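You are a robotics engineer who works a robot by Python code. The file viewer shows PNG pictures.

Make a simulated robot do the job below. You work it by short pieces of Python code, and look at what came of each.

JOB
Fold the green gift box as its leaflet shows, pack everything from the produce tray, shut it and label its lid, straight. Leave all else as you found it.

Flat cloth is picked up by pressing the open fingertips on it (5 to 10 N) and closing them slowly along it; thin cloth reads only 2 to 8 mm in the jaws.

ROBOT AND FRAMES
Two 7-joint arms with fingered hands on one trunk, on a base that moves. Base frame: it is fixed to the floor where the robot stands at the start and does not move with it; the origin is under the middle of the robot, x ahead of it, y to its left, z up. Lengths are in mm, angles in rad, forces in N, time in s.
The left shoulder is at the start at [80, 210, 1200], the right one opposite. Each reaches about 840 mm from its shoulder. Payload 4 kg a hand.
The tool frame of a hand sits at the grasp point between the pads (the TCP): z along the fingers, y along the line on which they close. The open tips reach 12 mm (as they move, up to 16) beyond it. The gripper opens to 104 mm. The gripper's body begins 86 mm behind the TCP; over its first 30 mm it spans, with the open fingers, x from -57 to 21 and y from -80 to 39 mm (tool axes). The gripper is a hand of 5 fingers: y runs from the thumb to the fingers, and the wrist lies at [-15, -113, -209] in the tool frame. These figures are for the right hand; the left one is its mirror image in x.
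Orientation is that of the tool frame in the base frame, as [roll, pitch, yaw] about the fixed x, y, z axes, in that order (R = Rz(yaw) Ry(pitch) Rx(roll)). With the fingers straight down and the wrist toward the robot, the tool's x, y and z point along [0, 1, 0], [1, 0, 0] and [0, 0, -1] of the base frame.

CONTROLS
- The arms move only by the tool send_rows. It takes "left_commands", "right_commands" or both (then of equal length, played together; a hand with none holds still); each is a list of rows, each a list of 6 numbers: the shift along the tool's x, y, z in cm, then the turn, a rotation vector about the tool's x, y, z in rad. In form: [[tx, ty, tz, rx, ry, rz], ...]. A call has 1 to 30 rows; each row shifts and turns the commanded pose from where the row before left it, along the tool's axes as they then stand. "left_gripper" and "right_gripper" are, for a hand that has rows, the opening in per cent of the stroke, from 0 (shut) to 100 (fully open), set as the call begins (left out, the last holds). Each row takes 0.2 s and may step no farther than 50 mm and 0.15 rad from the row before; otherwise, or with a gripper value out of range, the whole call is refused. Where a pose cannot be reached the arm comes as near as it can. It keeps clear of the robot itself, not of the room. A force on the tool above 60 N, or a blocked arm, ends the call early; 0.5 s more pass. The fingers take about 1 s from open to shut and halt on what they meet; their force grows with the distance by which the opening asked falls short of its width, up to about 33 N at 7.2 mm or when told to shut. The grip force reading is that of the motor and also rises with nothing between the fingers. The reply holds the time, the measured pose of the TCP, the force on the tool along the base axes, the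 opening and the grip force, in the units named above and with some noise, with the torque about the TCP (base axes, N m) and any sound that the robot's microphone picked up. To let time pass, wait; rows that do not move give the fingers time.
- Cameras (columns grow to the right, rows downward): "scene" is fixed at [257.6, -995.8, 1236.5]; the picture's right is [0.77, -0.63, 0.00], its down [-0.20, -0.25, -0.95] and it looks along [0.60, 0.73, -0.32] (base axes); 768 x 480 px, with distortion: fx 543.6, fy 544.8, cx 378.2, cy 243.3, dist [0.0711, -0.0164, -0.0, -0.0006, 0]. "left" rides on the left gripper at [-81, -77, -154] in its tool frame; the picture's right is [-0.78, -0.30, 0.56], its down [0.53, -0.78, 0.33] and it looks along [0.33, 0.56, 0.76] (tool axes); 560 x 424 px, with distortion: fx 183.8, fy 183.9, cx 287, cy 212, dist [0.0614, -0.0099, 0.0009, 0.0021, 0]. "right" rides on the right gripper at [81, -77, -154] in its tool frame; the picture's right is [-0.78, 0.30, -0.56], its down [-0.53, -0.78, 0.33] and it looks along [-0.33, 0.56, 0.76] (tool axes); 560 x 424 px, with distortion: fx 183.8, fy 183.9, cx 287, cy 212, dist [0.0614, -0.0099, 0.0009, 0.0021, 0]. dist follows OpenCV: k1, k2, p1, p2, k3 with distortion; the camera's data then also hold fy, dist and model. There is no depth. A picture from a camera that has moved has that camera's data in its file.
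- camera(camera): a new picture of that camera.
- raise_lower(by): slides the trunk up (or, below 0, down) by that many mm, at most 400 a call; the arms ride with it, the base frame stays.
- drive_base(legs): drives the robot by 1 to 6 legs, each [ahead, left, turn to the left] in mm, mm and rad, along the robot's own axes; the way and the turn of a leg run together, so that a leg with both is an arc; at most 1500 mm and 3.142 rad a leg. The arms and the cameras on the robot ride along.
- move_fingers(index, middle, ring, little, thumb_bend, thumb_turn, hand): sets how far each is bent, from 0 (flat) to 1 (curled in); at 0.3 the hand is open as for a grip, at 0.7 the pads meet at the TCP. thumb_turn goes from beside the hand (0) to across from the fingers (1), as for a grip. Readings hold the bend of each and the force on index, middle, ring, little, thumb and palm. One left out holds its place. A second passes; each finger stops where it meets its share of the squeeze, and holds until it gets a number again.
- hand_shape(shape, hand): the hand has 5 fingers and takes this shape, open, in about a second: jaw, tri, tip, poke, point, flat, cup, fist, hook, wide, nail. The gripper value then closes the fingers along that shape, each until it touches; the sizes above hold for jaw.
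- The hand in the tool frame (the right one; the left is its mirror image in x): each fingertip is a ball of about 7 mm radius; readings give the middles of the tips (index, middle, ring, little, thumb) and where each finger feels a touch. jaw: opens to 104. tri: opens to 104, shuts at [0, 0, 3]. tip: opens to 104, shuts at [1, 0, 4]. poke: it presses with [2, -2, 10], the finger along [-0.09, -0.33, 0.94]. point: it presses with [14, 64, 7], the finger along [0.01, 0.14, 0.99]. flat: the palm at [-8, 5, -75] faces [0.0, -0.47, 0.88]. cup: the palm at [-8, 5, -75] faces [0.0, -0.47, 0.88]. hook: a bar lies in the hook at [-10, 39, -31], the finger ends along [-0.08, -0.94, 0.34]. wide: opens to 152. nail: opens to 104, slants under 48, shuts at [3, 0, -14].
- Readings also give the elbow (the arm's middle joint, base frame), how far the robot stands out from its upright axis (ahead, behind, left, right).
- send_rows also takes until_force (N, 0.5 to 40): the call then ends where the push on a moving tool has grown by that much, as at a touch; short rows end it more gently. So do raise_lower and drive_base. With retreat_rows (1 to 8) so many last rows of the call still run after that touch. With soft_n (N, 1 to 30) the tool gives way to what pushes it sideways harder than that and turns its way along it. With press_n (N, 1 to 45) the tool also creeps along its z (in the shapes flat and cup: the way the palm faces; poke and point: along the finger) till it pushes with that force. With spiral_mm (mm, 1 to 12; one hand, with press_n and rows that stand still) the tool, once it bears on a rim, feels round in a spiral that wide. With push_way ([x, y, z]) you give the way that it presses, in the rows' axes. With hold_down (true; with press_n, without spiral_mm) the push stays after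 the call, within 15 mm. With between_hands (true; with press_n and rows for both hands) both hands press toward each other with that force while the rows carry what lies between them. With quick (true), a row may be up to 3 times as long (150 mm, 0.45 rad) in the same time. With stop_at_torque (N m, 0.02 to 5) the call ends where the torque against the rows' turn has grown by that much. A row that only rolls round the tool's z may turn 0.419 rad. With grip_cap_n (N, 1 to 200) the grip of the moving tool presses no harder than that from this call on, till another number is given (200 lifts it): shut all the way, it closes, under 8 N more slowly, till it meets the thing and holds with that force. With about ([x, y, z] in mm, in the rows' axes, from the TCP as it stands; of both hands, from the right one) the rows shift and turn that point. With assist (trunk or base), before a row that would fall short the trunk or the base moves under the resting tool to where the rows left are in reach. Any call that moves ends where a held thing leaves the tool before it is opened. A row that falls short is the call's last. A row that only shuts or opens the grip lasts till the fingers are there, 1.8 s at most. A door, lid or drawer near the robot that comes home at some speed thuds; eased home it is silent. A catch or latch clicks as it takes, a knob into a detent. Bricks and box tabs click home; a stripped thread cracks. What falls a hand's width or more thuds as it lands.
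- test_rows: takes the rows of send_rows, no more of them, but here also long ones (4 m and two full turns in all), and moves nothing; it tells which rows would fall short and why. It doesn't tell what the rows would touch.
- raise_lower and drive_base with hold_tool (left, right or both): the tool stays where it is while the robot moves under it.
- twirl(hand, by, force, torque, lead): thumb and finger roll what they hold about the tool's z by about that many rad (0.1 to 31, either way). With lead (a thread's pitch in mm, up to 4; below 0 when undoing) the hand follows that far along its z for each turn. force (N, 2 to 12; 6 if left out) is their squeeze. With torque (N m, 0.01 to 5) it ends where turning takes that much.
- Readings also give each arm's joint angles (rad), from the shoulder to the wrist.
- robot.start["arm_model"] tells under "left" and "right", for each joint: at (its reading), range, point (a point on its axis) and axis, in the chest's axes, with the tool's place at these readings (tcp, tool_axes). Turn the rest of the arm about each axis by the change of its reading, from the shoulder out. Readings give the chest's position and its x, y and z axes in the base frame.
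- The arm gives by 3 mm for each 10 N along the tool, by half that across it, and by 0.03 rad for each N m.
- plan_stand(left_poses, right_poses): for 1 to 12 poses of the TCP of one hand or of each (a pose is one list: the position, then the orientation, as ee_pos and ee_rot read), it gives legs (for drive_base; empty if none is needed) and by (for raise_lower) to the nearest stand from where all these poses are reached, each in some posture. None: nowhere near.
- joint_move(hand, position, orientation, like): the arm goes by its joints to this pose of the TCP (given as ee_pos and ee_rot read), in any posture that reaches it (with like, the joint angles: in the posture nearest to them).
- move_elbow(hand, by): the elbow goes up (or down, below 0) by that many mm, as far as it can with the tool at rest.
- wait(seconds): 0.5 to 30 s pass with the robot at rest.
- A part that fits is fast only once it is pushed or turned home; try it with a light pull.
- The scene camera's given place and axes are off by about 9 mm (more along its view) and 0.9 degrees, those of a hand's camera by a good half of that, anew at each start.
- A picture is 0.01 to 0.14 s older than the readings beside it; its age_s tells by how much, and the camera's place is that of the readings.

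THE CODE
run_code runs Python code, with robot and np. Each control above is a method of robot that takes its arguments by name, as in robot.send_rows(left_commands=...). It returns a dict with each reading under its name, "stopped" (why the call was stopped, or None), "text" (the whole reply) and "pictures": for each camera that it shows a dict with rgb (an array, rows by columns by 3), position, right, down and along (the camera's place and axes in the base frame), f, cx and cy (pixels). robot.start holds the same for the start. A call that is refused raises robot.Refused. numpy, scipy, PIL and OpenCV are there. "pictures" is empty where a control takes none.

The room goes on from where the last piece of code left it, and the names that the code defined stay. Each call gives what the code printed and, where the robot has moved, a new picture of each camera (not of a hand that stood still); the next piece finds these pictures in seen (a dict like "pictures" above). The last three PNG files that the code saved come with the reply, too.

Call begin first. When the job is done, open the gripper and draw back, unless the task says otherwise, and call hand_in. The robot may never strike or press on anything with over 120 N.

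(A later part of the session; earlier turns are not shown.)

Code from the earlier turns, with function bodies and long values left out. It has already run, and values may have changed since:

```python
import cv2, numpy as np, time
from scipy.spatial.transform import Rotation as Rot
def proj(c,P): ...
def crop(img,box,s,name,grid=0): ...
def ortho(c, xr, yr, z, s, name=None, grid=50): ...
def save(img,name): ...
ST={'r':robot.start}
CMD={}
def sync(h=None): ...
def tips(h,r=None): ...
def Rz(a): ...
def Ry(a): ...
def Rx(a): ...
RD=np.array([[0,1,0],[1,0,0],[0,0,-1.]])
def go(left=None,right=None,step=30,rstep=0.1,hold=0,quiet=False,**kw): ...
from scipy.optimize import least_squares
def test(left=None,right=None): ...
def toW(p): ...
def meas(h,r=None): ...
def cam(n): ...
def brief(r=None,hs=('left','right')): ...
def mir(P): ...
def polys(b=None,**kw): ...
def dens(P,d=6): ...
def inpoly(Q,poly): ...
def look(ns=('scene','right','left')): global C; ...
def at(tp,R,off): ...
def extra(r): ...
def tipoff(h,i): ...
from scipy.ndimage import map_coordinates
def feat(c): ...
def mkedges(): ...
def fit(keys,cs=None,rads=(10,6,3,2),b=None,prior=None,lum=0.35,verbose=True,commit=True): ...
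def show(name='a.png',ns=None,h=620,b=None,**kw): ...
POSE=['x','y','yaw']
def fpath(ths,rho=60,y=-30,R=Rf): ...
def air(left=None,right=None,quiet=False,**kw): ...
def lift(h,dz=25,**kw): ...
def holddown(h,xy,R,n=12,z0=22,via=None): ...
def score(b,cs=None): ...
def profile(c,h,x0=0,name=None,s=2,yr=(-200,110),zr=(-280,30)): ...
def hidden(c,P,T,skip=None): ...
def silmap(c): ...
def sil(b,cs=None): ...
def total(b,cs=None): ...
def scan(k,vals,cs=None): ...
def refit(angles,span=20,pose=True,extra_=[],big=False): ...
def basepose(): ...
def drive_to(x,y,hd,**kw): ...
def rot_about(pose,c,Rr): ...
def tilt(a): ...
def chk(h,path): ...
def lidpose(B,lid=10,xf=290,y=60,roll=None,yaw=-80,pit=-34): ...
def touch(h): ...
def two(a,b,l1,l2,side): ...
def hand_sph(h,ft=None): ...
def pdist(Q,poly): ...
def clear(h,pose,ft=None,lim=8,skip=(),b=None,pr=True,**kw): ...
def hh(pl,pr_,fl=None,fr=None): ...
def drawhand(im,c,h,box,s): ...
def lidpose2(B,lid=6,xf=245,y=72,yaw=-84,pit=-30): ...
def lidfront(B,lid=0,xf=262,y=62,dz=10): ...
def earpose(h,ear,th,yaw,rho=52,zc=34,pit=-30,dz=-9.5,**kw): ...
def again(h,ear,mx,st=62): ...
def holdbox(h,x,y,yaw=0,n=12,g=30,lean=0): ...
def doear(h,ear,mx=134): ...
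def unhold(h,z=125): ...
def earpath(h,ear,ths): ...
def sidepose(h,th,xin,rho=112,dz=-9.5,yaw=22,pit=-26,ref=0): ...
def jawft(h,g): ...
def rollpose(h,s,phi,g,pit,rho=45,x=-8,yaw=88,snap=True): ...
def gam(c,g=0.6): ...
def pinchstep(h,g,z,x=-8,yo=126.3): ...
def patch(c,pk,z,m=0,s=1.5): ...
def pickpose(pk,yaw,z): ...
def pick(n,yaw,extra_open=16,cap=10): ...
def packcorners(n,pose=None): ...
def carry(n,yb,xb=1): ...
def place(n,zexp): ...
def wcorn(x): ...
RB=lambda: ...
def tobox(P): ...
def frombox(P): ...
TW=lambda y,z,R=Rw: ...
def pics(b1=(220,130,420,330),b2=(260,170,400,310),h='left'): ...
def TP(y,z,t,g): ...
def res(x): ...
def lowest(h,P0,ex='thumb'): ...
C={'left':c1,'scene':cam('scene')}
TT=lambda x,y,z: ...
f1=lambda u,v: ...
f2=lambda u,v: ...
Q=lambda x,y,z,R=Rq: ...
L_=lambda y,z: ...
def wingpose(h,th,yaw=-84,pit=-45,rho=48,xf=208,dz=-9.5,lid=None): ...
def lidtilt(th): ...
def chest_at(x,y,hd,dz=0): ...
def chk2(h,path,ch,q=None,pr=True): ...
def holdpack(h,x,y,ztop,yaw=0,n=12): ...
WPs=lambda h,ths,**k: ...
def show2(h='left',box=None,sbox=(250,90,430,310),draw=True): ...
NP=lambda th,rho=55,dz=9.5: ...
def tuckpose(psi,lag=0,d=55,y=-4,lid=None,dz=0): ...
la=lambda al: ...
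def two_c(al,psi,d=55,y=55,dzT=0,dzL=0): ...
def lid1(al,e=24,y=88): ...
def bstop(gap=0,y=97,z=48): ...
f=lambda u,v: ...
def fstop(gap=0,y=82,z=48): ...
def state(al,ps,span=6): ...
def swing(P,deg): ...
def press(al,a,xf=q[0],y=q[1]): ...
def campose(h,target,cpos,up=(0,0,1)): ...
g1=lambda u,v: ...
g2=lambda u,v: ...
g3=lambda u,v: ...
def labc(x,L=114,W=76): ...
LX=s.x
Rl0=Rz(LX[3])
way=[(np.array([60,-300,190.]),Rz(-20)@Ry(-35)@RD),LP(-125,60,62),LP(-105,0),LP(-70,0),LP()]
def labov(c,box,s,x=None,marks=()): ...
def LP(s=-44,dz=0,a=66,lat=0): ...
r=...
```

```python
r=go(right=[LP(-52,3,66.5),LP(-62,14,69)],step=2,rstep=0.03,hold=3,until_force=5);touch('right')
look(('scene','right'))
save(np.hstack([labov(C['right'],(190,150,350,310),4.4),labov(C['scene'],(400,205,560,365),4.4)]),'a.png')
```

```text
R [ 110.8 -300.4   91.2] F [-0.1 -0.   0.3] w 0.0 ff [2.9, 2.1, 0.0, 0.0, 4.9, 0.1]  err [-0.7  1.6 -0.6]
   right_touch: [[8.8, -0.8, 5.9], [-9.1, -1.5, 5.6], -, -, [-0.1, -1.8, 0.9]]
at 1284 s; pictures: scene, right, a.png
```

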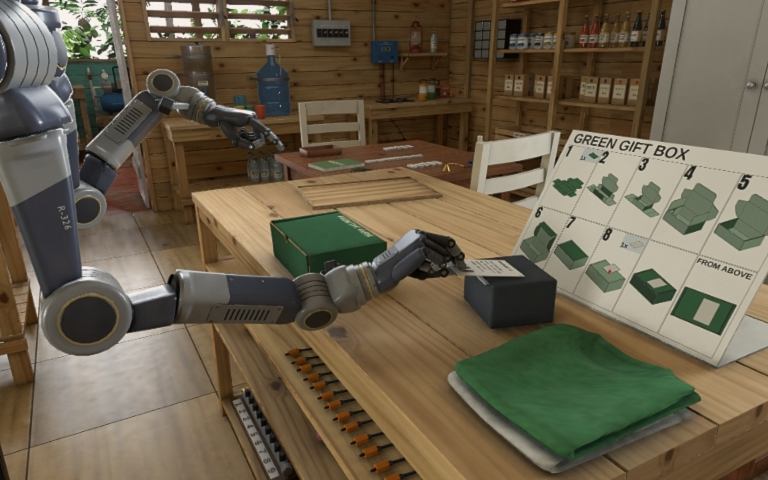

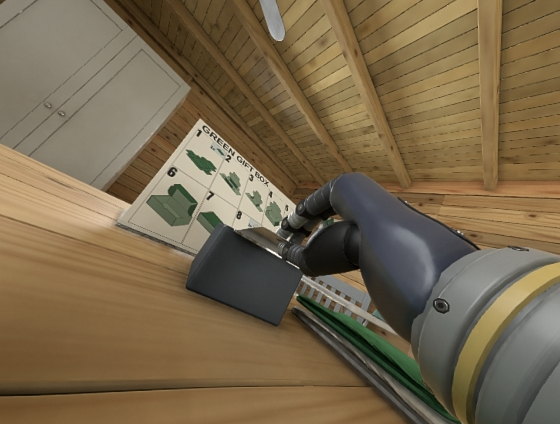

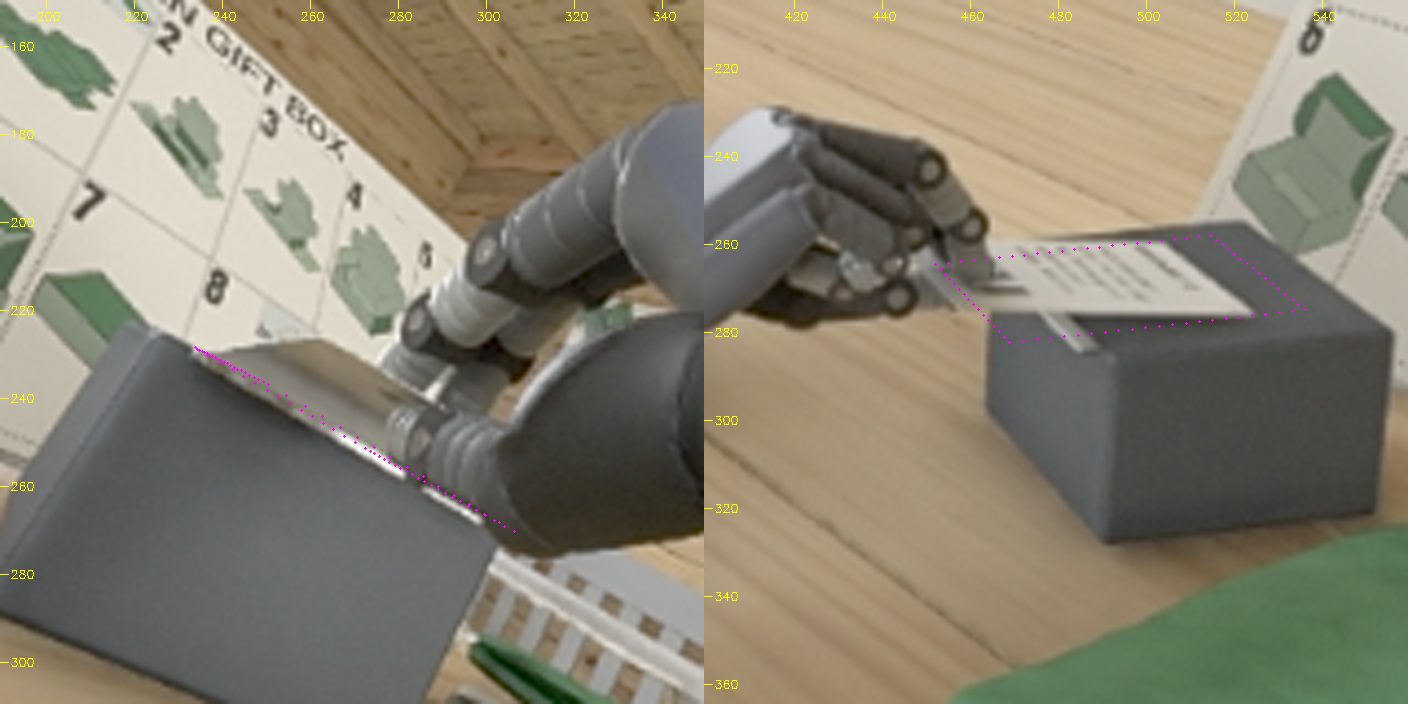

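```python
r=go(right=[LP(-72,30,73)],step=2.5,rstep=0.03,hold=3,until_force=5,right_gripper=0,grip_cap_n=11);touch('right')
if min(r['right_finger forces'][4],sum(r['right_finger forces'][:2]))>2:
    r=go(right=[LP(-90,55,76),LP(-115,80,78)],step=4,rstep=0.03,hold=3);touch('right')
look(('scene','right'))
save(np.hstack([crop(gam(C['right']),(190,150,350,310),4.4,None,20),crop(gam(C['scene']),(370,170,530,330),4.4,None,20)]),'a.png')
```

```text
R [ 100.9 -300.2  107.9] F [-0. -0.  0.] w 0.0 ff [5.5, 4.7, 0.2, 0.0, 10.3, 0.1]  err [-0.8 -0.6  0.3]
   right_touch: [[8.1, -1.6, 4.2], [-8.5, -0.1, 3.9], -, -, [0.7, -1.4, 1.9]]
  R [  58.5 -288.6  156.5] F [-0.2  0.2  0.4] w 0.0 ff [5.2, 4.9, 0.1, 0.0, 10.1, 0.1]  err [-1.3  0.3 -0.9]
   right_touch: [[9.2, -0.7, 4.3], [-7.3, -1.0, 3.9], -, -, [0.8, -1.2, 2.7]]
at 1291 s; pictures: scene, right, a.png
```

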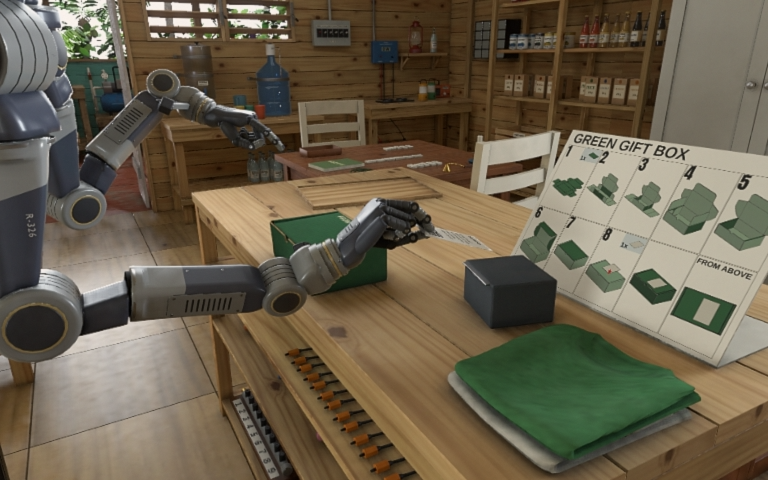

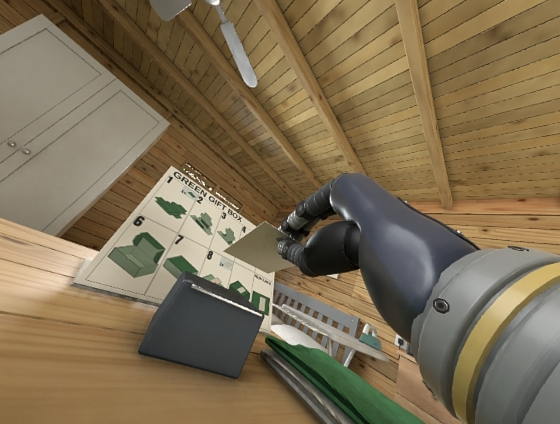

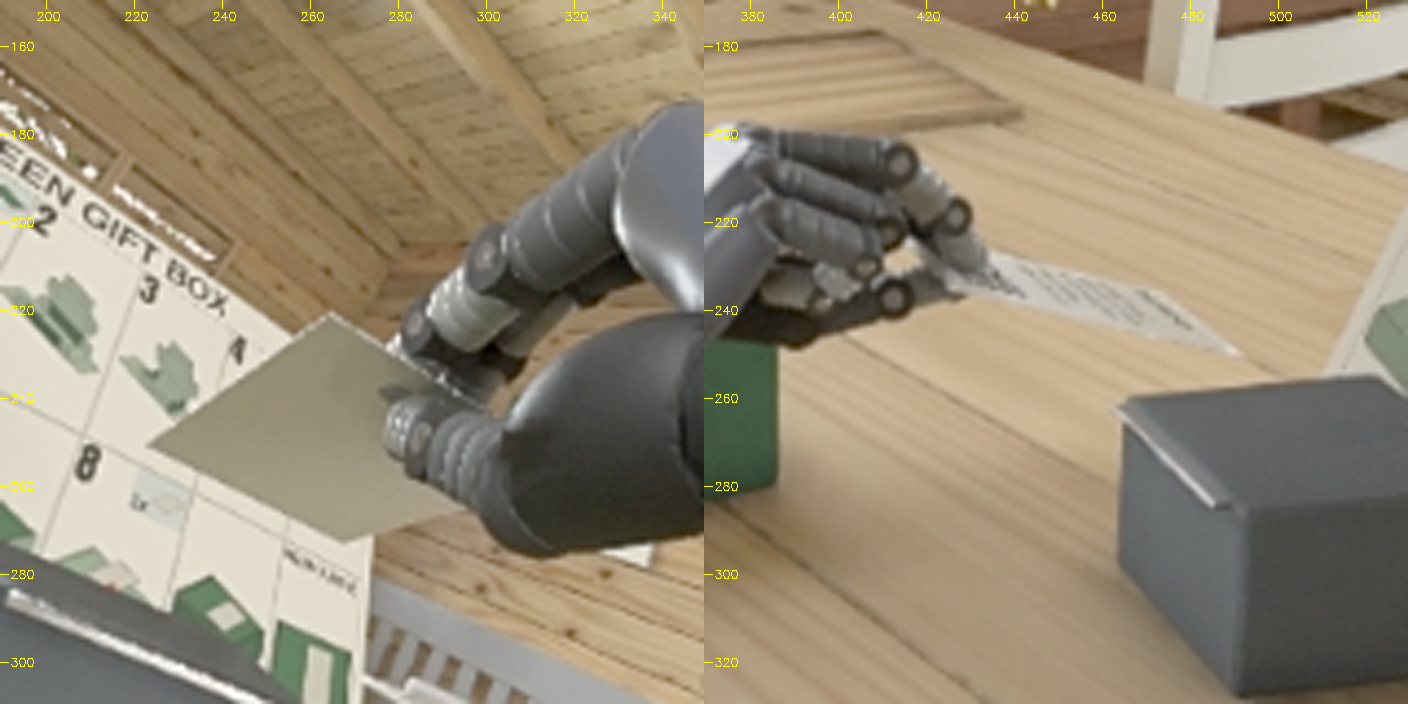

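```python
h1=lambda u,v:(190+u/4.4-.5,150+v/4.4-.5);h2=lambda u,v:(370+(u-704)/4.4-.5,170+v/4.4-.5)
nan=(np.nan,np.nan)
def fitlab(obs,x0):
    def f(x):
        r=np.concatenate([(proj(c_,labc(x))-np.array(o,float)).ravel() for c_,o in obs]);return r[~np.isnan(r)]
    s=least_squares(f,x0);print('label',s.x.round(1),'res',np.abs(s.fun).max().round(2));return s.x
x=fitlab([(C['right'],[h1(332,312),nan,h1(347,543),h1(147,445)]),(C['scene'],[nan,h2(956,292),h2(1243,357),h2(1160,291)])],[100,-300,140,-14,22,0])
def lab_in_tool(x):
    p,R=meas('right');return R.T@(x[:3]-p),R.T@(Rz(x[3])@Ry(x[4])@Rx(x[5]))
LT=lab_in_tool(x);print(LT[0],LT[1],(labc(x)-meas('right')[0])@meas('right')[1])
way=[(np.array([-10,-240,165.]),Rz(-8)@Ry(-78)@RD),(np.array([-55,-100,165.]),Ry(-78)@RD),(np.array([-52,-20,150.]),Ry(-78)@RD)]
for P in way: clear('right',P,lim=25);print(hh(CMD['left'],P))
t=test(right=way+[(np.array([-50,-20,95.]),Ry(-66)@RD)])
```

```text
label [ 100.5 -299.8  142.   -13.8   17.5    0.1] res 1.01
[-0.38 -5.   45.52] [[ 0.01  1.   -0.  ]
 [-0.09  0.    1.  ]
 [ 1.   -0.01  0.09]] [[ 37.07   0.4  -11.59]
 [-38.93   0.21 -10.87]
 [-37.83 -10.41 102.63]
 [ 38.17 -10.21 101.91]]
   [ -10. -240.  165.] {} 
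('index_tip', 'cam', 326)
   [ -55. -100.  165.] {} 
('index_tip', 'index', 254)
   [-52. -20. 150.] {} 
('index_tip', 'index', 179)
TEST every row is in reach
right fingertips at the last pose, as now bent (base frame): [[765.0, -110.0, 916.0], [761.0, -127.0, 916.0], [693.0, -130.0, 936.0], [685.0, -140.0, 938.0], [757.0, -117.0, 906.0]]
at 1291 s; pictures: scene
```

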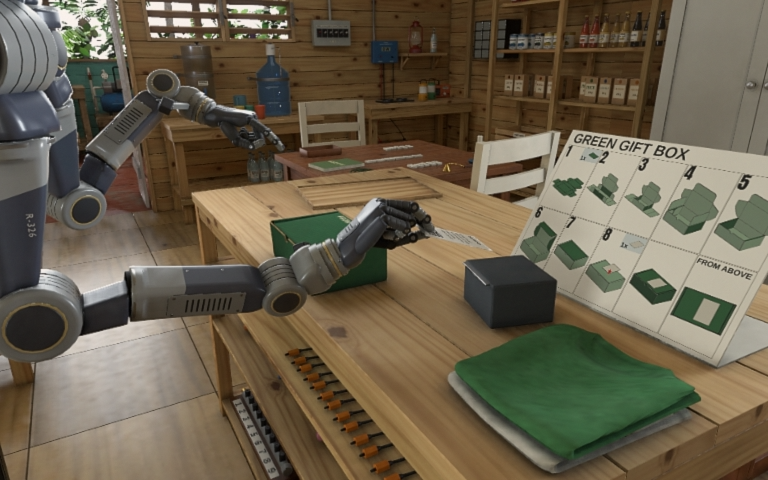

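```python
r=go(right=way,step=15,rstep=0.05,hold=3);print(ST['r']['right_joint angles'],toW(ST['r']['right_elbow']))
Rpin=Rz(-85)@Ry(-15)@RD
PIN=lambda x,y,z: at(frombox([x,y,z]),Rpin,tipoff('left',0))
for P in (PIN(75,-10,150),PIN(38,-20,92)): clear('left',P,lim=25);print(hh(P,(np.array([-50,-20,95.]),Ry(-66)@RD)),hh(P,CMD['right']))
t=test(left=[PIN(75,80,190),PIN(75,-10,150),PIN(38,-20,92)])
if 'every row' in t['text']: air(left=[PIN(75,80,190),PIN(80,-10,150)],step=20,hold=3)
look();fit(POSE+['lid','B'],rads=(3,2),prior={'B':2})
def lab_now():
    p,R=meas('right');Rw_=R@LT[1];e=Rot.from_matrix(Rw_).as_euler('ZYX',degrees=True);return np.r_[p+R@LT[0],e]
x=lab_now();print(x)
save(np.hstack([labov(C['left'],(260,130,480,350),3.2,x),labov(C['scene'],(250,160,400,310),704/150,x)]),'a.png')
```

```text
R [-53.2 -19.8 148.4] F [0.4 0.4 0.4] w 0.0 ff [5.3, 4.4, 0.1, 0.1, 9.6, 0.0]  err [-1.2  0.2 -1.6]
[-0.401, -0.016, -0.478, 1.388, -2.232, -1.058, 2.103] [-472.87 -262.45  122.5 ]
   [ 88.  52. 133.] {} 
('index_tip', 'index_tip', 119) ('thumb_tip', 'index_tip', 109)
   [51. 42. 75.] {} B:ring 22; lid:index_tip 3; lid:index 13; lid:thumb_tip 20
('thumb_tip', 'index_tip', 69) ('index', 'index_tip', 75)
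TEST every row is in reach
left fingertips at the last pose, as now bent (base frame): [[848.0, -136.0, 911.0], [882.0, -58.0, 948.0], [896.0, -55.0, 953.0], [909.0, -56.0, 957.0], [849.0, -98.0, 929.0]]
  L [ 91.1  52.3 133.7] F [ 0.  -0.2  0. ] w 0.0 ff [0.0, 0.0, 0.0, 0.0, 0.0, 0.1]  err [-1.4  0.1  0.4]
fit x=4.3(0.2) y=1.8(0.1) yaw=-0.4(0.1) lid=85.8(0.2) B=94.8(0.2) inl 758 / 1066
[ -9.63 -20.4  134.01   0.53  17.39  -0.03]
at 1300 s; pictures: scene, right, left, a.png
```

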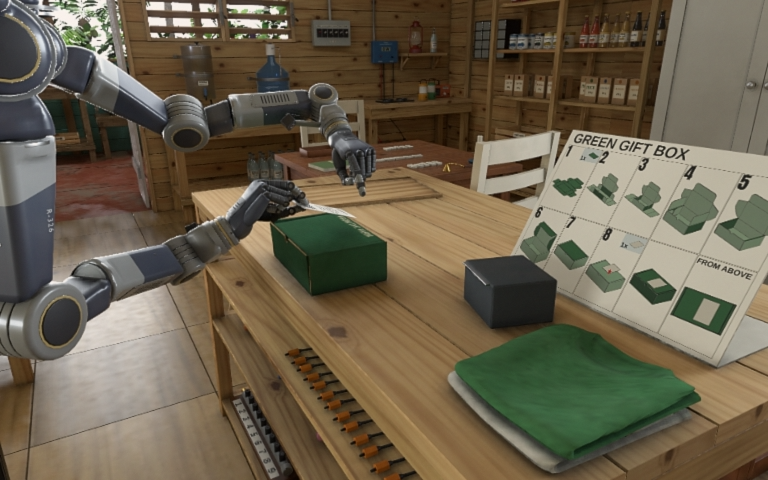

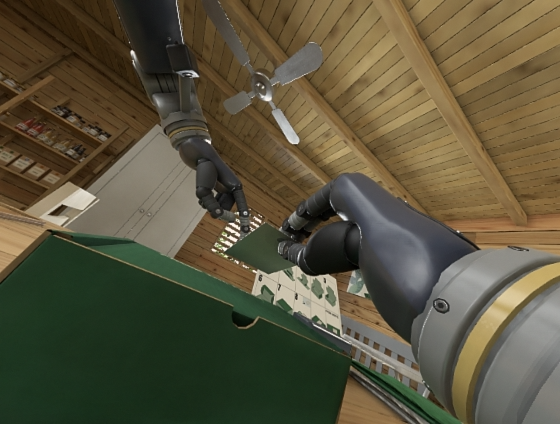

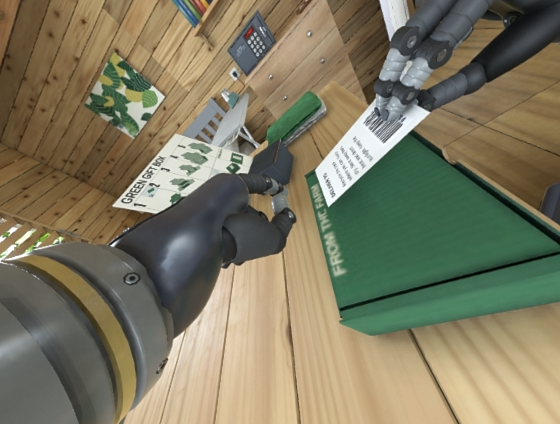

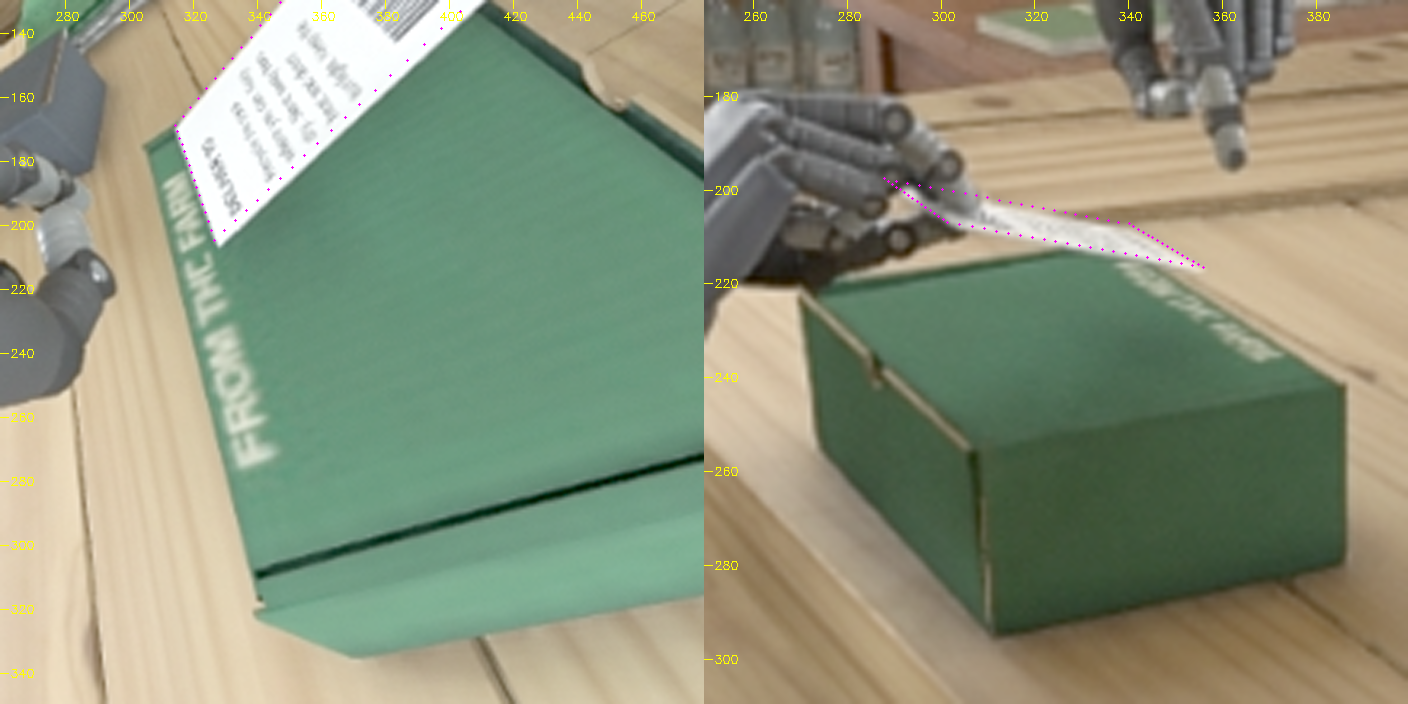

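```python
cA=C['left']
PV=(np.array([110,-10,170.]),Rz(-80)@Ry(8)@RD);clear('left',PV,lim=30);print(hh(PV,CMD['right']));t=test(left=PV)
if 'every row' in t['text']: air(left=PV,step=15,hold=3)
cB=cam('left')
save(np.hstack([ortho(gam(c_),(-100,100),(-140,140),81,2.6,grid=20) for c_ in (cA,cB)]),'a.png')
```

```text
[110. -10. 170.] {} 
('thumb', 'index_tip', 135)
TEST every row is in reach
left fingertips at the last pose, as now bent (base frame): [[900.0, -203.0, 981.0], [926.0, -143.0, 1047.0], [940.0, -141.0, 1053.0], [953.0, -142.0, 1057.0], [897.0, -175.0, 1012.0]]
  L [109.4 -10.2 171. ] F [ 0.2  0.6 -1. ] w 0.0 ff [0.1, 0.1, 0.1, 0.0, 0.0, 0.0]  err [-0.6 -0.2  1. ]
at 1302 s; pictures: scene, left, a.png
```

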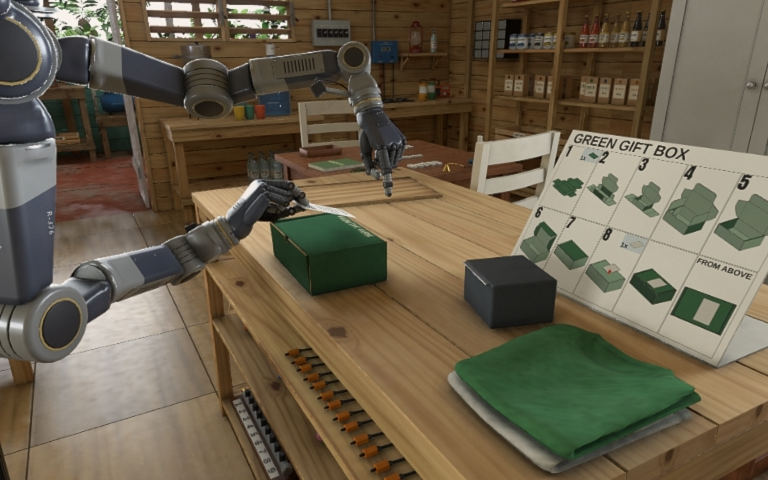

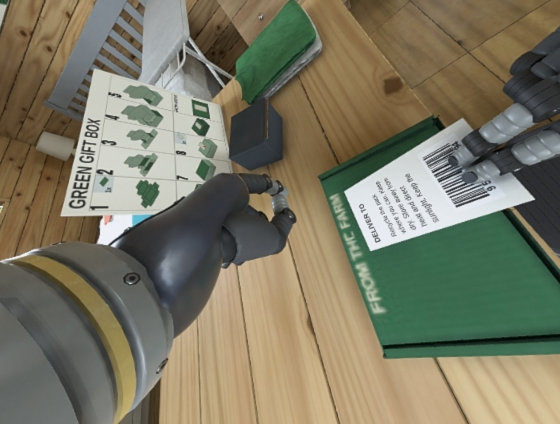

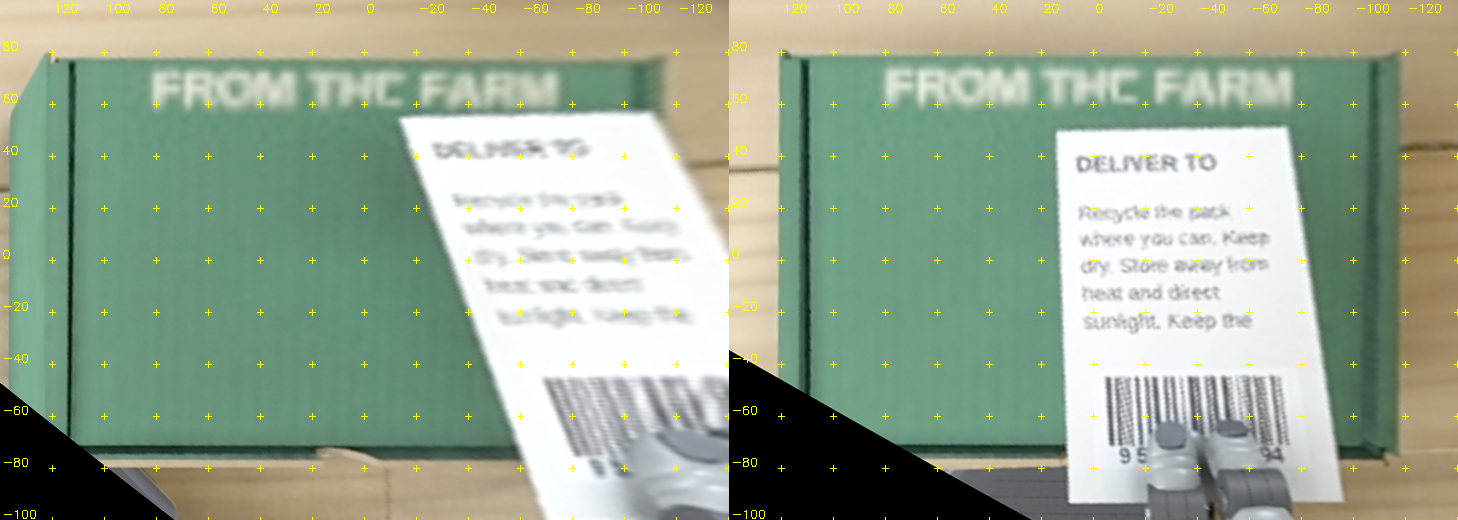

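```python
def refine_lab(c,x,rad=5):
    g=cv2.GaussianBlur(c['rgb'].astype(np.float32)[...,0],(0,0),0.6);P=labc(x);obs=[]
    for k in range(4):
        a,b=P[k],P[(k+1)%4]
        for t in np.linspace(.05,.95,24):
            q=a+(b-a)*t;uv=proj(c,np.array([q,q+(b-a)*.01,P.mean(0)]));tn=uv[1]-uv[0];tn/=np.linalg.norm(tn);n=np.array([-tn[1],tn[0]]);n*=np.sign(n@(uv[2]-uv[0]))
            s_=np.arange(-rad,rad+.01,.25);pts=uv[0]+s_[:,None]*n
            if pts.min()<1 or pts[:,0].max()>g.shape[1]-2 or pts[:,1].max()>g.shape[0]-2: continue
            v=map_coordinates(g,pts[:,::-1].T,order=1);d=v[4:]-v[:-4];j=np.argmax(d)
            if d[j]>25 and v[min(j+10,len(v)-1)]>0.8*np.percentile(g,99): obs.append((k,t,pts[j+2],n))
    return obs
def fitedges(cobs,x0,free=range(6),prior=None):
    free=list(free)
    def f(z):
        x=np.array(x0,float);x[free]=z;P=labc(x,114,76.3);out=[]
        for c,obs in cobs:
            Q=np.array([P[k]+(P[(k+1)%4]-P[k])*t for k,t,_,_ in obs]);out.append(((proj(c,Q)-np.array([o[2] for o in obs]))*np.array([o[3] for o in obs])).sum(1))
        return np.concatenate(out)
    s=least_squares(f,np.array(x0,float)[free],loss='cauchy',f_scale=.5);x=np.array(x0,float);x[free]=s.x
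    print('edges',[len(o) for _,o in cobs],x.round(2),'rms',np.sqrt(np.median(s.fun**2)).round(2));return x
x=lab_now();xB=fitedges([(cB,refine_lab(cB,x))],x);xAB=fitedges([(cB,refine_lab(cB,x)),(cA,refine_lab(cA,x))],x)
print(labc(x)[2:].mean(0),labc(xB)[2:].mean(0),labc(xAB)[2:].mean(0))
LT=lab_in_tool(xAB)
FE=np.array([57.0,-18.2,80.8]);YAW=0.15
def labpose(tilt,dz=0,dxy=(0,0)):
    Rw_=Rz(YAW)@Ry(tilt);c_=FE+[dxy[0],dxy[1],dz]-Rw_@[57,0,0];R=Rw_@LT[1].T;return (c_-R@LT[0],R)
P=labpose(17,8);print(P[0],Rot.from_matrix(P[1]@RD.T).as_euler('ZYX',degrees=True));clear('right',labpose(17,0),lim=25)
air(right=P,step=6,hold=3)
cB=cam('left');x=lab_now();xB=fitedges([(cB,refine_lab(cB,x))],x);print(labc(x)[2:].mean(0),labc(xB)[2:].mean(0))
save(ortho(gam(cB),(-100,100),(-140,140),81,3.5,grid=20),'a.png')
```

```text
edges [74] [ -8.2  -21.26 133.59   0.47  17.23  -1.31] rms 0.12
edges [74, 75] [ -7.94 -21.71 130.55   0.34  17.87  -2.4 ] rms 0.22
[ 44.74 -19.62 116.88] [ 46.24 -20.81 116.71] [ 46.31 -21.38 113.06]
[-42.93 -15.99 122.63] [-10.82 -78.63   9.98]
   [-43. -16. 115.] {} F:thumb 8; lid:thumb 9; lid:thumb_tip 18; T:thumb 9
  R [-43.8 -17.  122.4] F [-0.2 -0.1 -0. ] w 0.0 ff [5.2, 4.6, 0.1, 0.1, 9.8, 0.0]  err [-0.9 -1.  -0.2]
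edges [73] [ -0.07 -17.83 107.93  -0.02  16.68  -0.23] rms 0.13
[ 56.13 -18.84  88.61] [ 54.53 -17.85  91.57]
at 1304 s; pictures: scene, right, a.png
```

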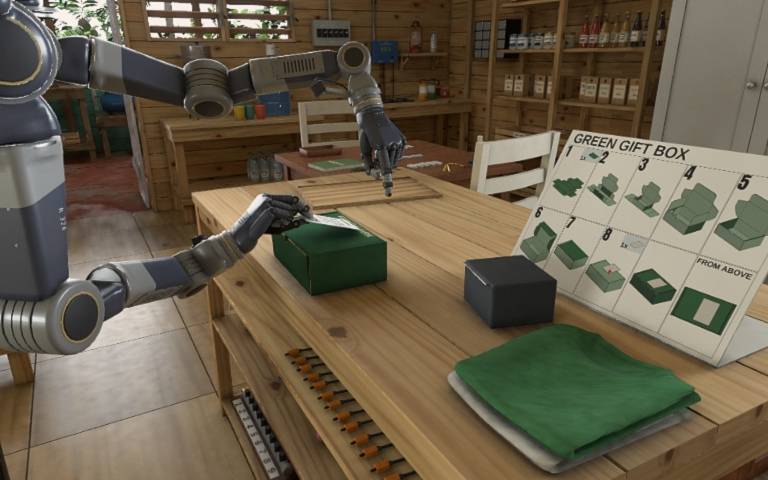

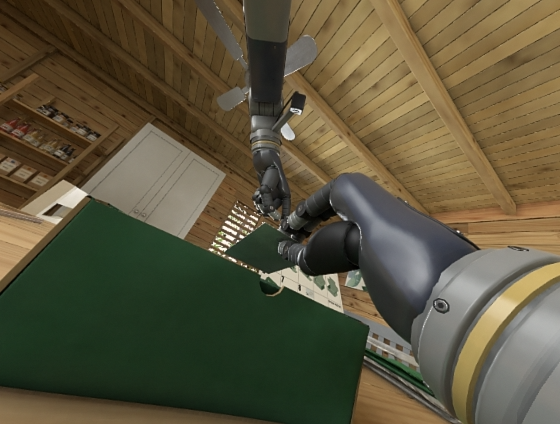

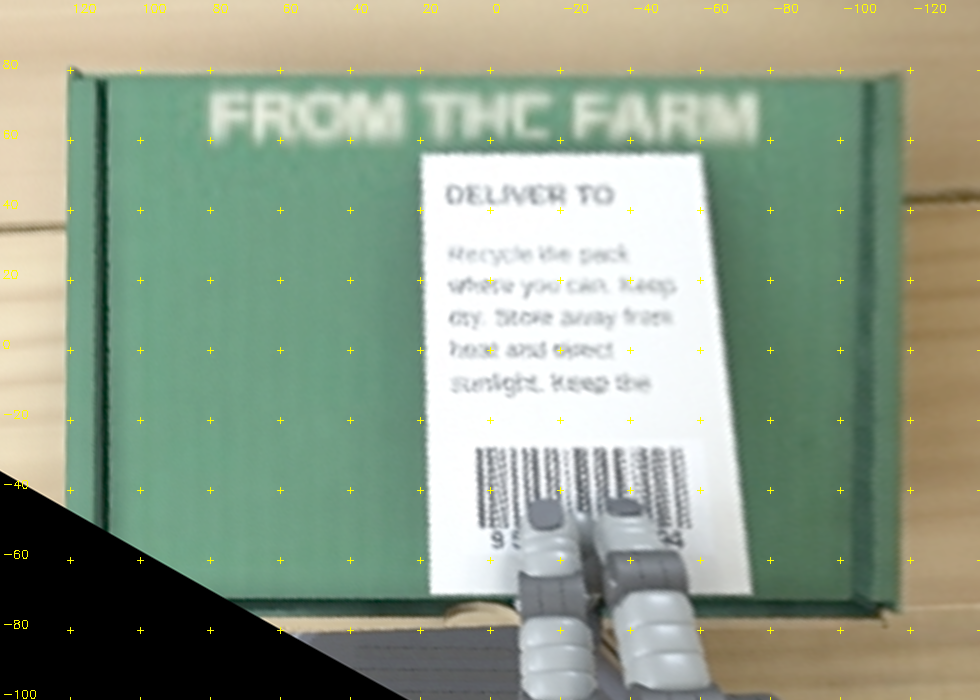

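```python
P0=CMD['right'];pin0=P0[0]+P0[1]@[0,-1,3];fe0=labc(xB)[2:].mean(0);fe0[2]=90.3
print(pin0,fe0,np.linalg.norm(pin0-fe0))
Ld=np.hypot(*(pin0-fe0)[[0,2]]);t0=np.degrees(np.arctan2(pin0[2]-fe0[2],fe0[0]-pin0[0]));print(Ld,t0)
def down(tilt,da):
    fe=np.array([fe0[0]+1.8,pin0[1],80.8]);pin=fe+Ld*np.array([-np.cos(np.radians(tilt)),0,np.sin(np.radians(tilt))])
    return at(pin,Ry(da)@P0[1],[0,-1,3])
for tl,da in((t0,0),(14,4),(12,8),(10.5,10)): clear('right',down(tl,da),lim=12)
r=go(right=[down(t0,0),down(t0-1.5,1.5)],step=1.5,rstep=0.02,hold=3,until_force=2.5);touch('right')
if not r.get('stopped'): r=go(right=[down(14,4),down(12,8)],step=1,rstep=0.02,hold=3,until_force=2.5);touch('right')
cB=cam('left');C['scene']=cam('scene');x=fitedges([(cB,refine_lab(cB,np.array([0,-18,93,0,12,0.])))],[0,-18,93,0,12,0.]);print(labc(x))
save(np.hstack([ortho(gam(cB),(-100,100),(-140,60),81,3.5,grid=20),crop(gam(C['scene']),(255,185,375,290),700/105,None,20)]),'a.png')
```

```text
[-40.18 -15.98 121.06] [ 54.53 -17.85  90.3 ] 99.60456398901573
99.58706096321218 17.9941496726539
   [-41. -16. 113.] {} F:thumb 6; lid:thumb 7; T:thumb 7
   [-43. -16. 107.] {} F:thumb 3; lid:thumb 3; lid:thumb_tip 10; T:thumb 4
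   [-44. -16. 103.] {} F:thumb 2; lid:thumb 2; lid:thumb_tip 7; T:thumb 2
   [-44. -16. 101.] {} F:thumb 0; lid:thumb 1; lid:thumb_tip 4; T:thumb 1
  R [-44.3 -14.8 111.2] F [-0.1  0.2 -0. ] w 0.0 ff [5.8, 4.5, 0.0, 0.0, 10.2, 0.0]  err [-2.4  1.2  0.5]
   right_touch: [[6.7, -1.1, 4.2], [-9.3, -0.6, 3.2], -, -, [-0.1, -1.4, 2.9]]
  R [-45.1 -15.2 103.2] F [-0.1 -0.1  0.1] w 0.0 ff [5.5, 4.6, 0.0, 0.0, 9.8, 0.1]  err [-1.5  0.8 -0.2]
   right_touch: [[7.9, -1.7, 4.9], [-8.6, -1.2, 3.9], -, -, [0.0, -2.0, 2.8]]
edges [75] [  0.75 -16.37  93.13  -0.56  10.86   0.48] rms 0.14
[[-54.79  22.17 104.17]
 [-55.66 -53.82 103.55]
 [ 56.3  -54.91  82.08]
 [ 57.16  21.08  82.7 ]]
at 1309 s; pictures: scene, right, a.png
```

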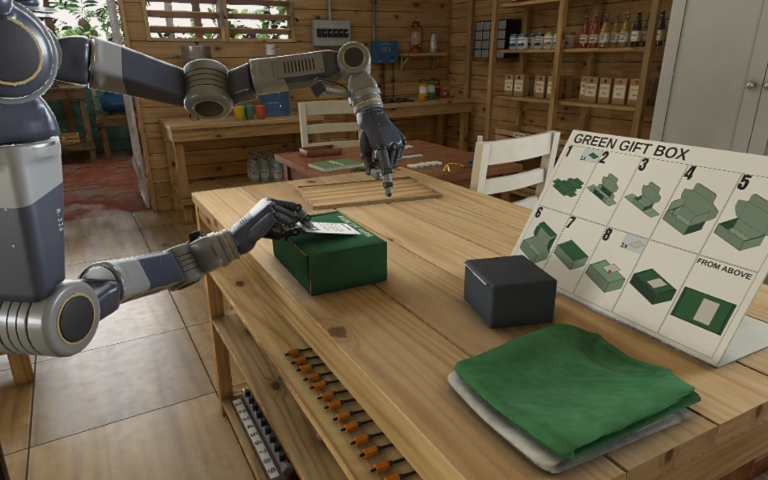

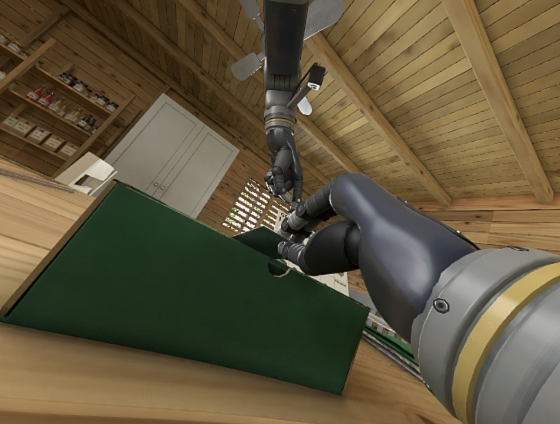

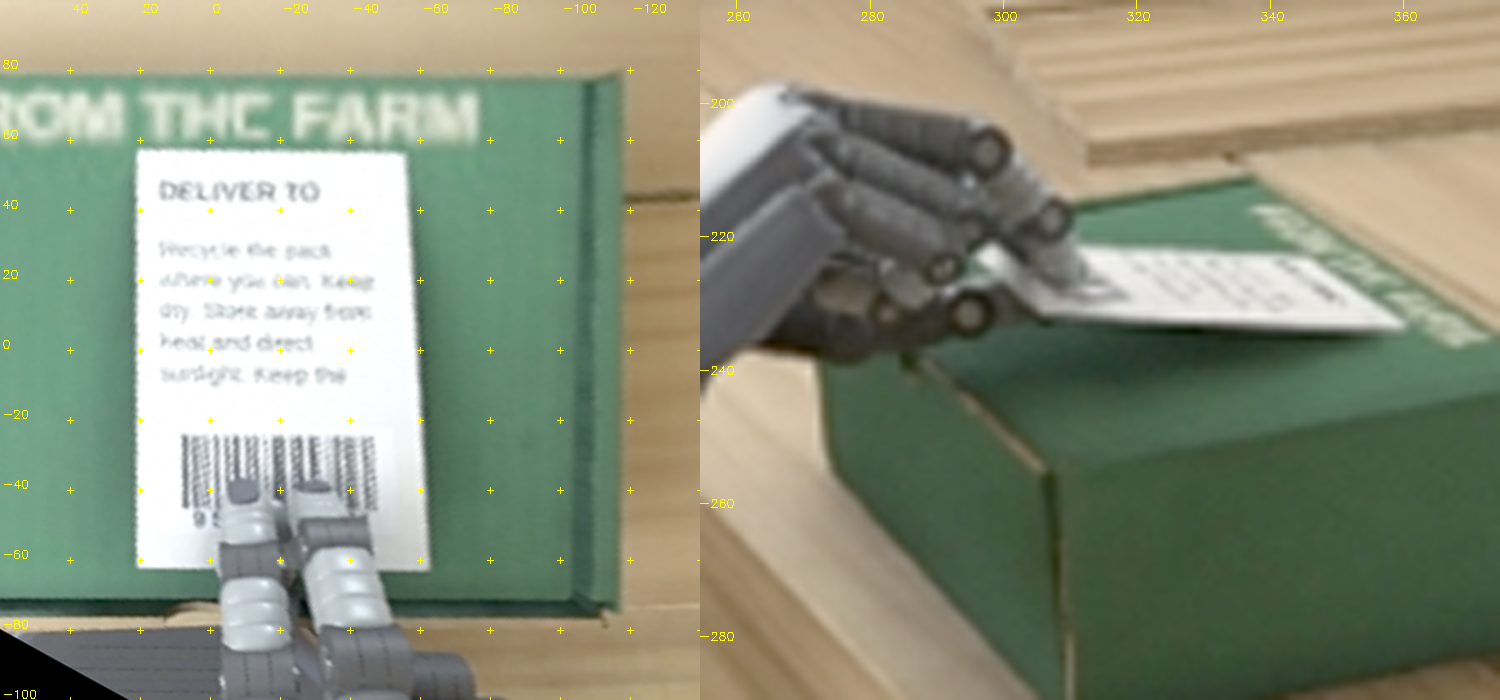

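```python
P=rot_about(CMD['right'],labc(x)[2:].mean(0),Rz(0.75));P=(P[0]+[-0.5,-1.3,0],P[1])
r=go(right=P,step=1,hold=4)
cB=cam('left');x=fitedges([(cB,refine_lab(cB,x))],x);print(labc(x))
Rpin=Rz(-85)@Ry(-12)@RD
PIN=lambda x,y,z: at(np.array([x,y,z],float),Rpin,tipoff('left',0))
print(hh(PIN(41,-18,93),meas('right')))
air(left=[PIN(60,-18,135),PIN(41.5,-18,102)],step=12,hold=3);print(tips('left')[0])
r=go(left=PIN(41.5,-18,88),step=1,until_force=1.5);touch('left');print(tips('left')[0]);brief(hs=('right',))
look(('scene','left'))
save(np.hstack([crop(gam(C['left']),(230,90,430,290),3.5,None,20),crop(gam(C['scene']),(255,175,375,280),700/105,None,20)]),'a.png')
```

```text
R [-45.5 -18.2 103.1] F [ 0.2 -0.   0.3] w 0.0 ff [6.1, 4.3, 0.1, 0.0, 9.9, 0.0]  err [-1.4  0.4 -0.3]
edges [75] [  0.8  -18.72  93.5    0.92  11.3    0.45] rms 0.12
[[-55.64  18.38 104.96]
 [-54.53 -57.61 104.37]
 [ 57.25 -55.81  82.03]
 [ 56.14  20.18  82.62]]
('thumb_tip', 'index_tip', 63)
  L [50.7 42.8 89.3] F [ 0.4 -0.9 -0.4] w 0.0 ff [0.0, 0.0, 0.1, 0.0, 0.0, 0.0]  err [ 0.9 -1.2  0.8]
[ 42.35 -19.2  102.81]
   >> STOP:stopped in row 12 (left hand): the force on the tool changed by as much as was asked; the commanded pose now l
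  L [49.6 43.6 77.7] F [-0.   0.6  1.4] w 0.0 ff [0.9, 0.0, 0.0, 0.0, 0.1, 0.1]  err [0. 0. 0.]
   left_touch: [[-15.0, 61.9, 5.9], -, -, -, -]
[ 41.5  -20.07  90.06]
  R [-45.6 -17.9 103.2] F [-0.9 -0.8  0.9] w 0.0 ff [6.5, 4.0, 0.1, 0.1, 10.4, 0.0]  err [-1.5  0.7 -0.2]
at 1317 s; pictures: scene, left, a.png
```

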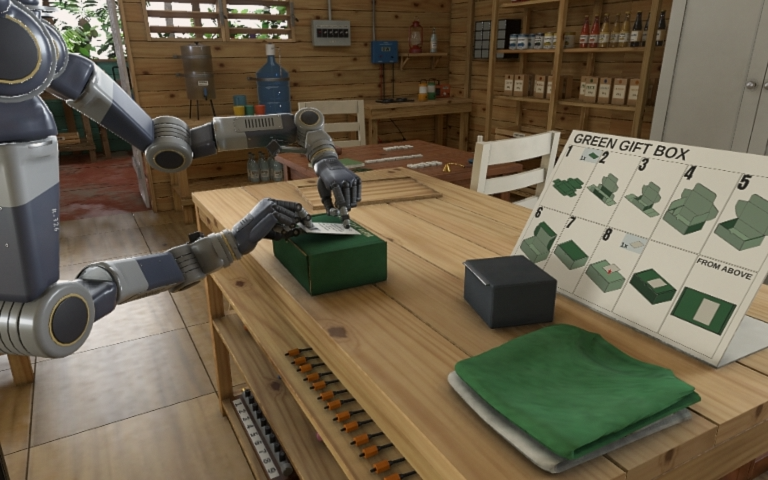

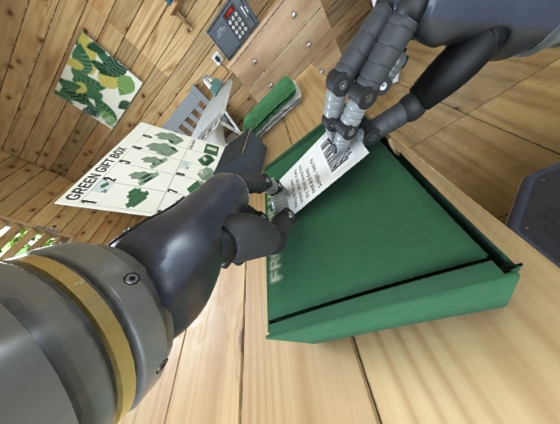

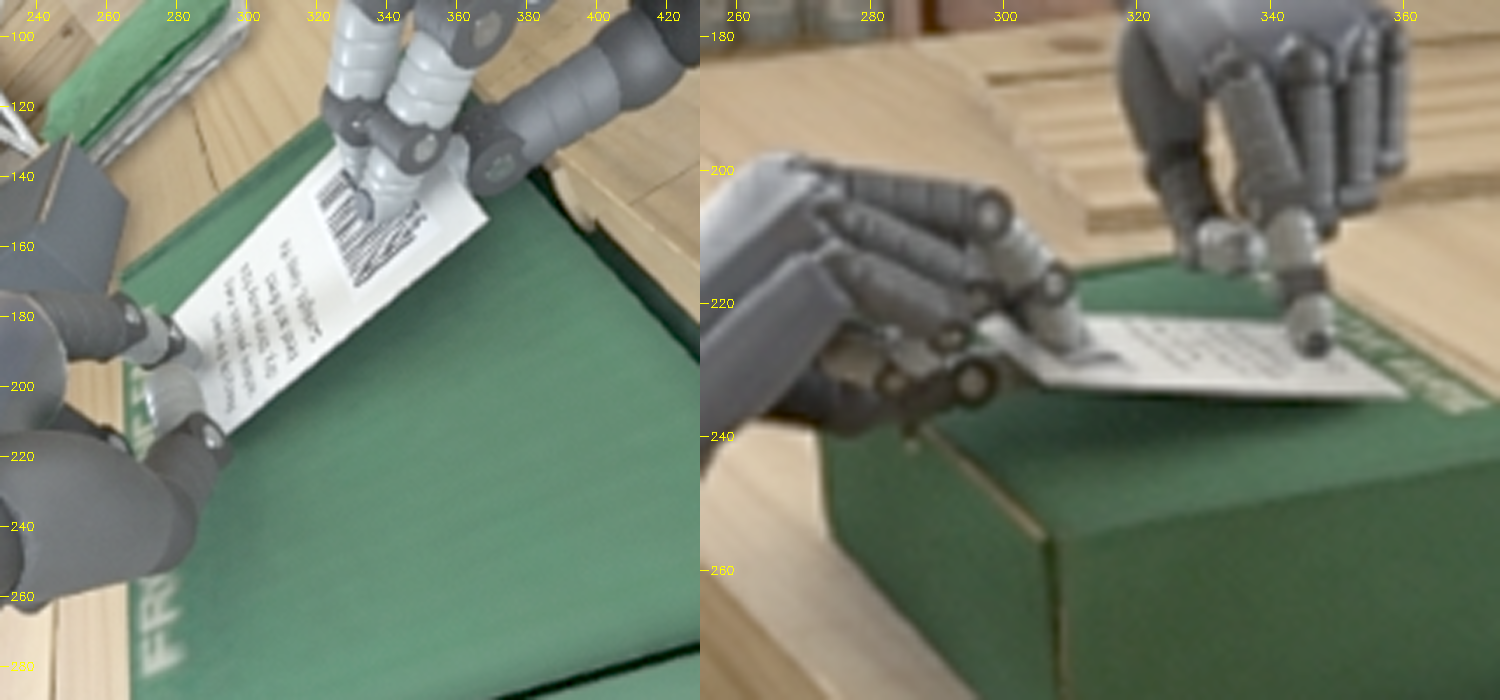

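```python
p,R=CMD['right'];go(right=rot_about((p,R),np.array([50,-18,82.]),Rz(-0.45)),hold=3)
go(left=CMD['left'],hold=8,press_n=2.5,hold_down=True,push_way=list(CMD['left'][1].T@[0,0,-1.]));touch('left');print(tips('left')[0])
cB=cam('left');x=fitedges([(cB,refine_lab(cB,x))],x)
p,R=CMD['right']
go(right=(p+[0,0,1],R),hold=4,right_gripper=7);touch('right')
go(right=(p+[-14,0,0.5],R),step=1.5,hold=2);touch('right');brief(hs=('left',))
go(right=(p+[-30,0,0.5],R),step=1.5,hold=5);touch('right');brief(hs=('left',));print(tips('left')[0])
look(('scene','left'))
save(np.hstack([crop(gam(C['left']),(230,90,430,290),3.5,None,20),crop(gam(C['scene']),(255,175,375,280),700/105,None,20)]),'a.png')
```

```text
R [-45.1 -18.  102.2] F [-0.3 -0.   0.2] w 0.0 ff [6.7, 3.7, 0.0, 0.1, 10.1, 0.1]  err [-1.1 -0.1 -1.2]
  L [50.  42.4 76.3] F [0.4 0.2 1.9] w 0.1 ff [2.6, 0.0, 0.1, 0.0, 0.0, 0.0]  err [0. 0. 0.]
   left_touch: [[-15.3, 62.0, 5.2], -, -, -, -]
[ 41.4  -20.49  89.15]
edges [36] [ -10.52 -147.81   -0.42    2.56    8.63  -54.27] rms 0.09
  R [-45.3 -17.2 104.3] F [-0.  -0.2  0.4] w 6.3 ff [0.0, 0.0, 0.1, 0.0, 1.0, 0.0]  err [-1.2  0.7 -0.1]
   right_touch: [-, -, -, -, [1.3, -33.2, -22.5]]
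  R [-59.6 -18.  102.6] F [0.1 0.3 0. ] w 5.9 ff [0.0, 0.0, 0.1, 0.0, 0.3, 0.1]  err [-1.5 -0.1 -1.3]
  L [49.8 42.3 77.1] F [0.  0.1 1.9] w 0.0 ff [2.0, 0.0, 0.1, 0.0, 0.1, 0.0]  err [-0.2 -0.1  0.8]
  R [-74.7 -16.2 103.6] F [-0.   0.1 -0.3] w 8.1 ff [0.0, 0.1, 0.0, 0.1, 0.0, 0.0]  err [-0.6  1.7 -0.3]
  L [48.4 40.8 73.3] F [0.2 0.2 2. ] w 0.0 ff [2.7, 0.0, 0.0, 0.1, 0.0, 0.1]  err [-1.6 -1.6 -3. ]
[ 39.71 -22.05  86.13]
at 1328 s; pictures: scene, right, left, a.png
```

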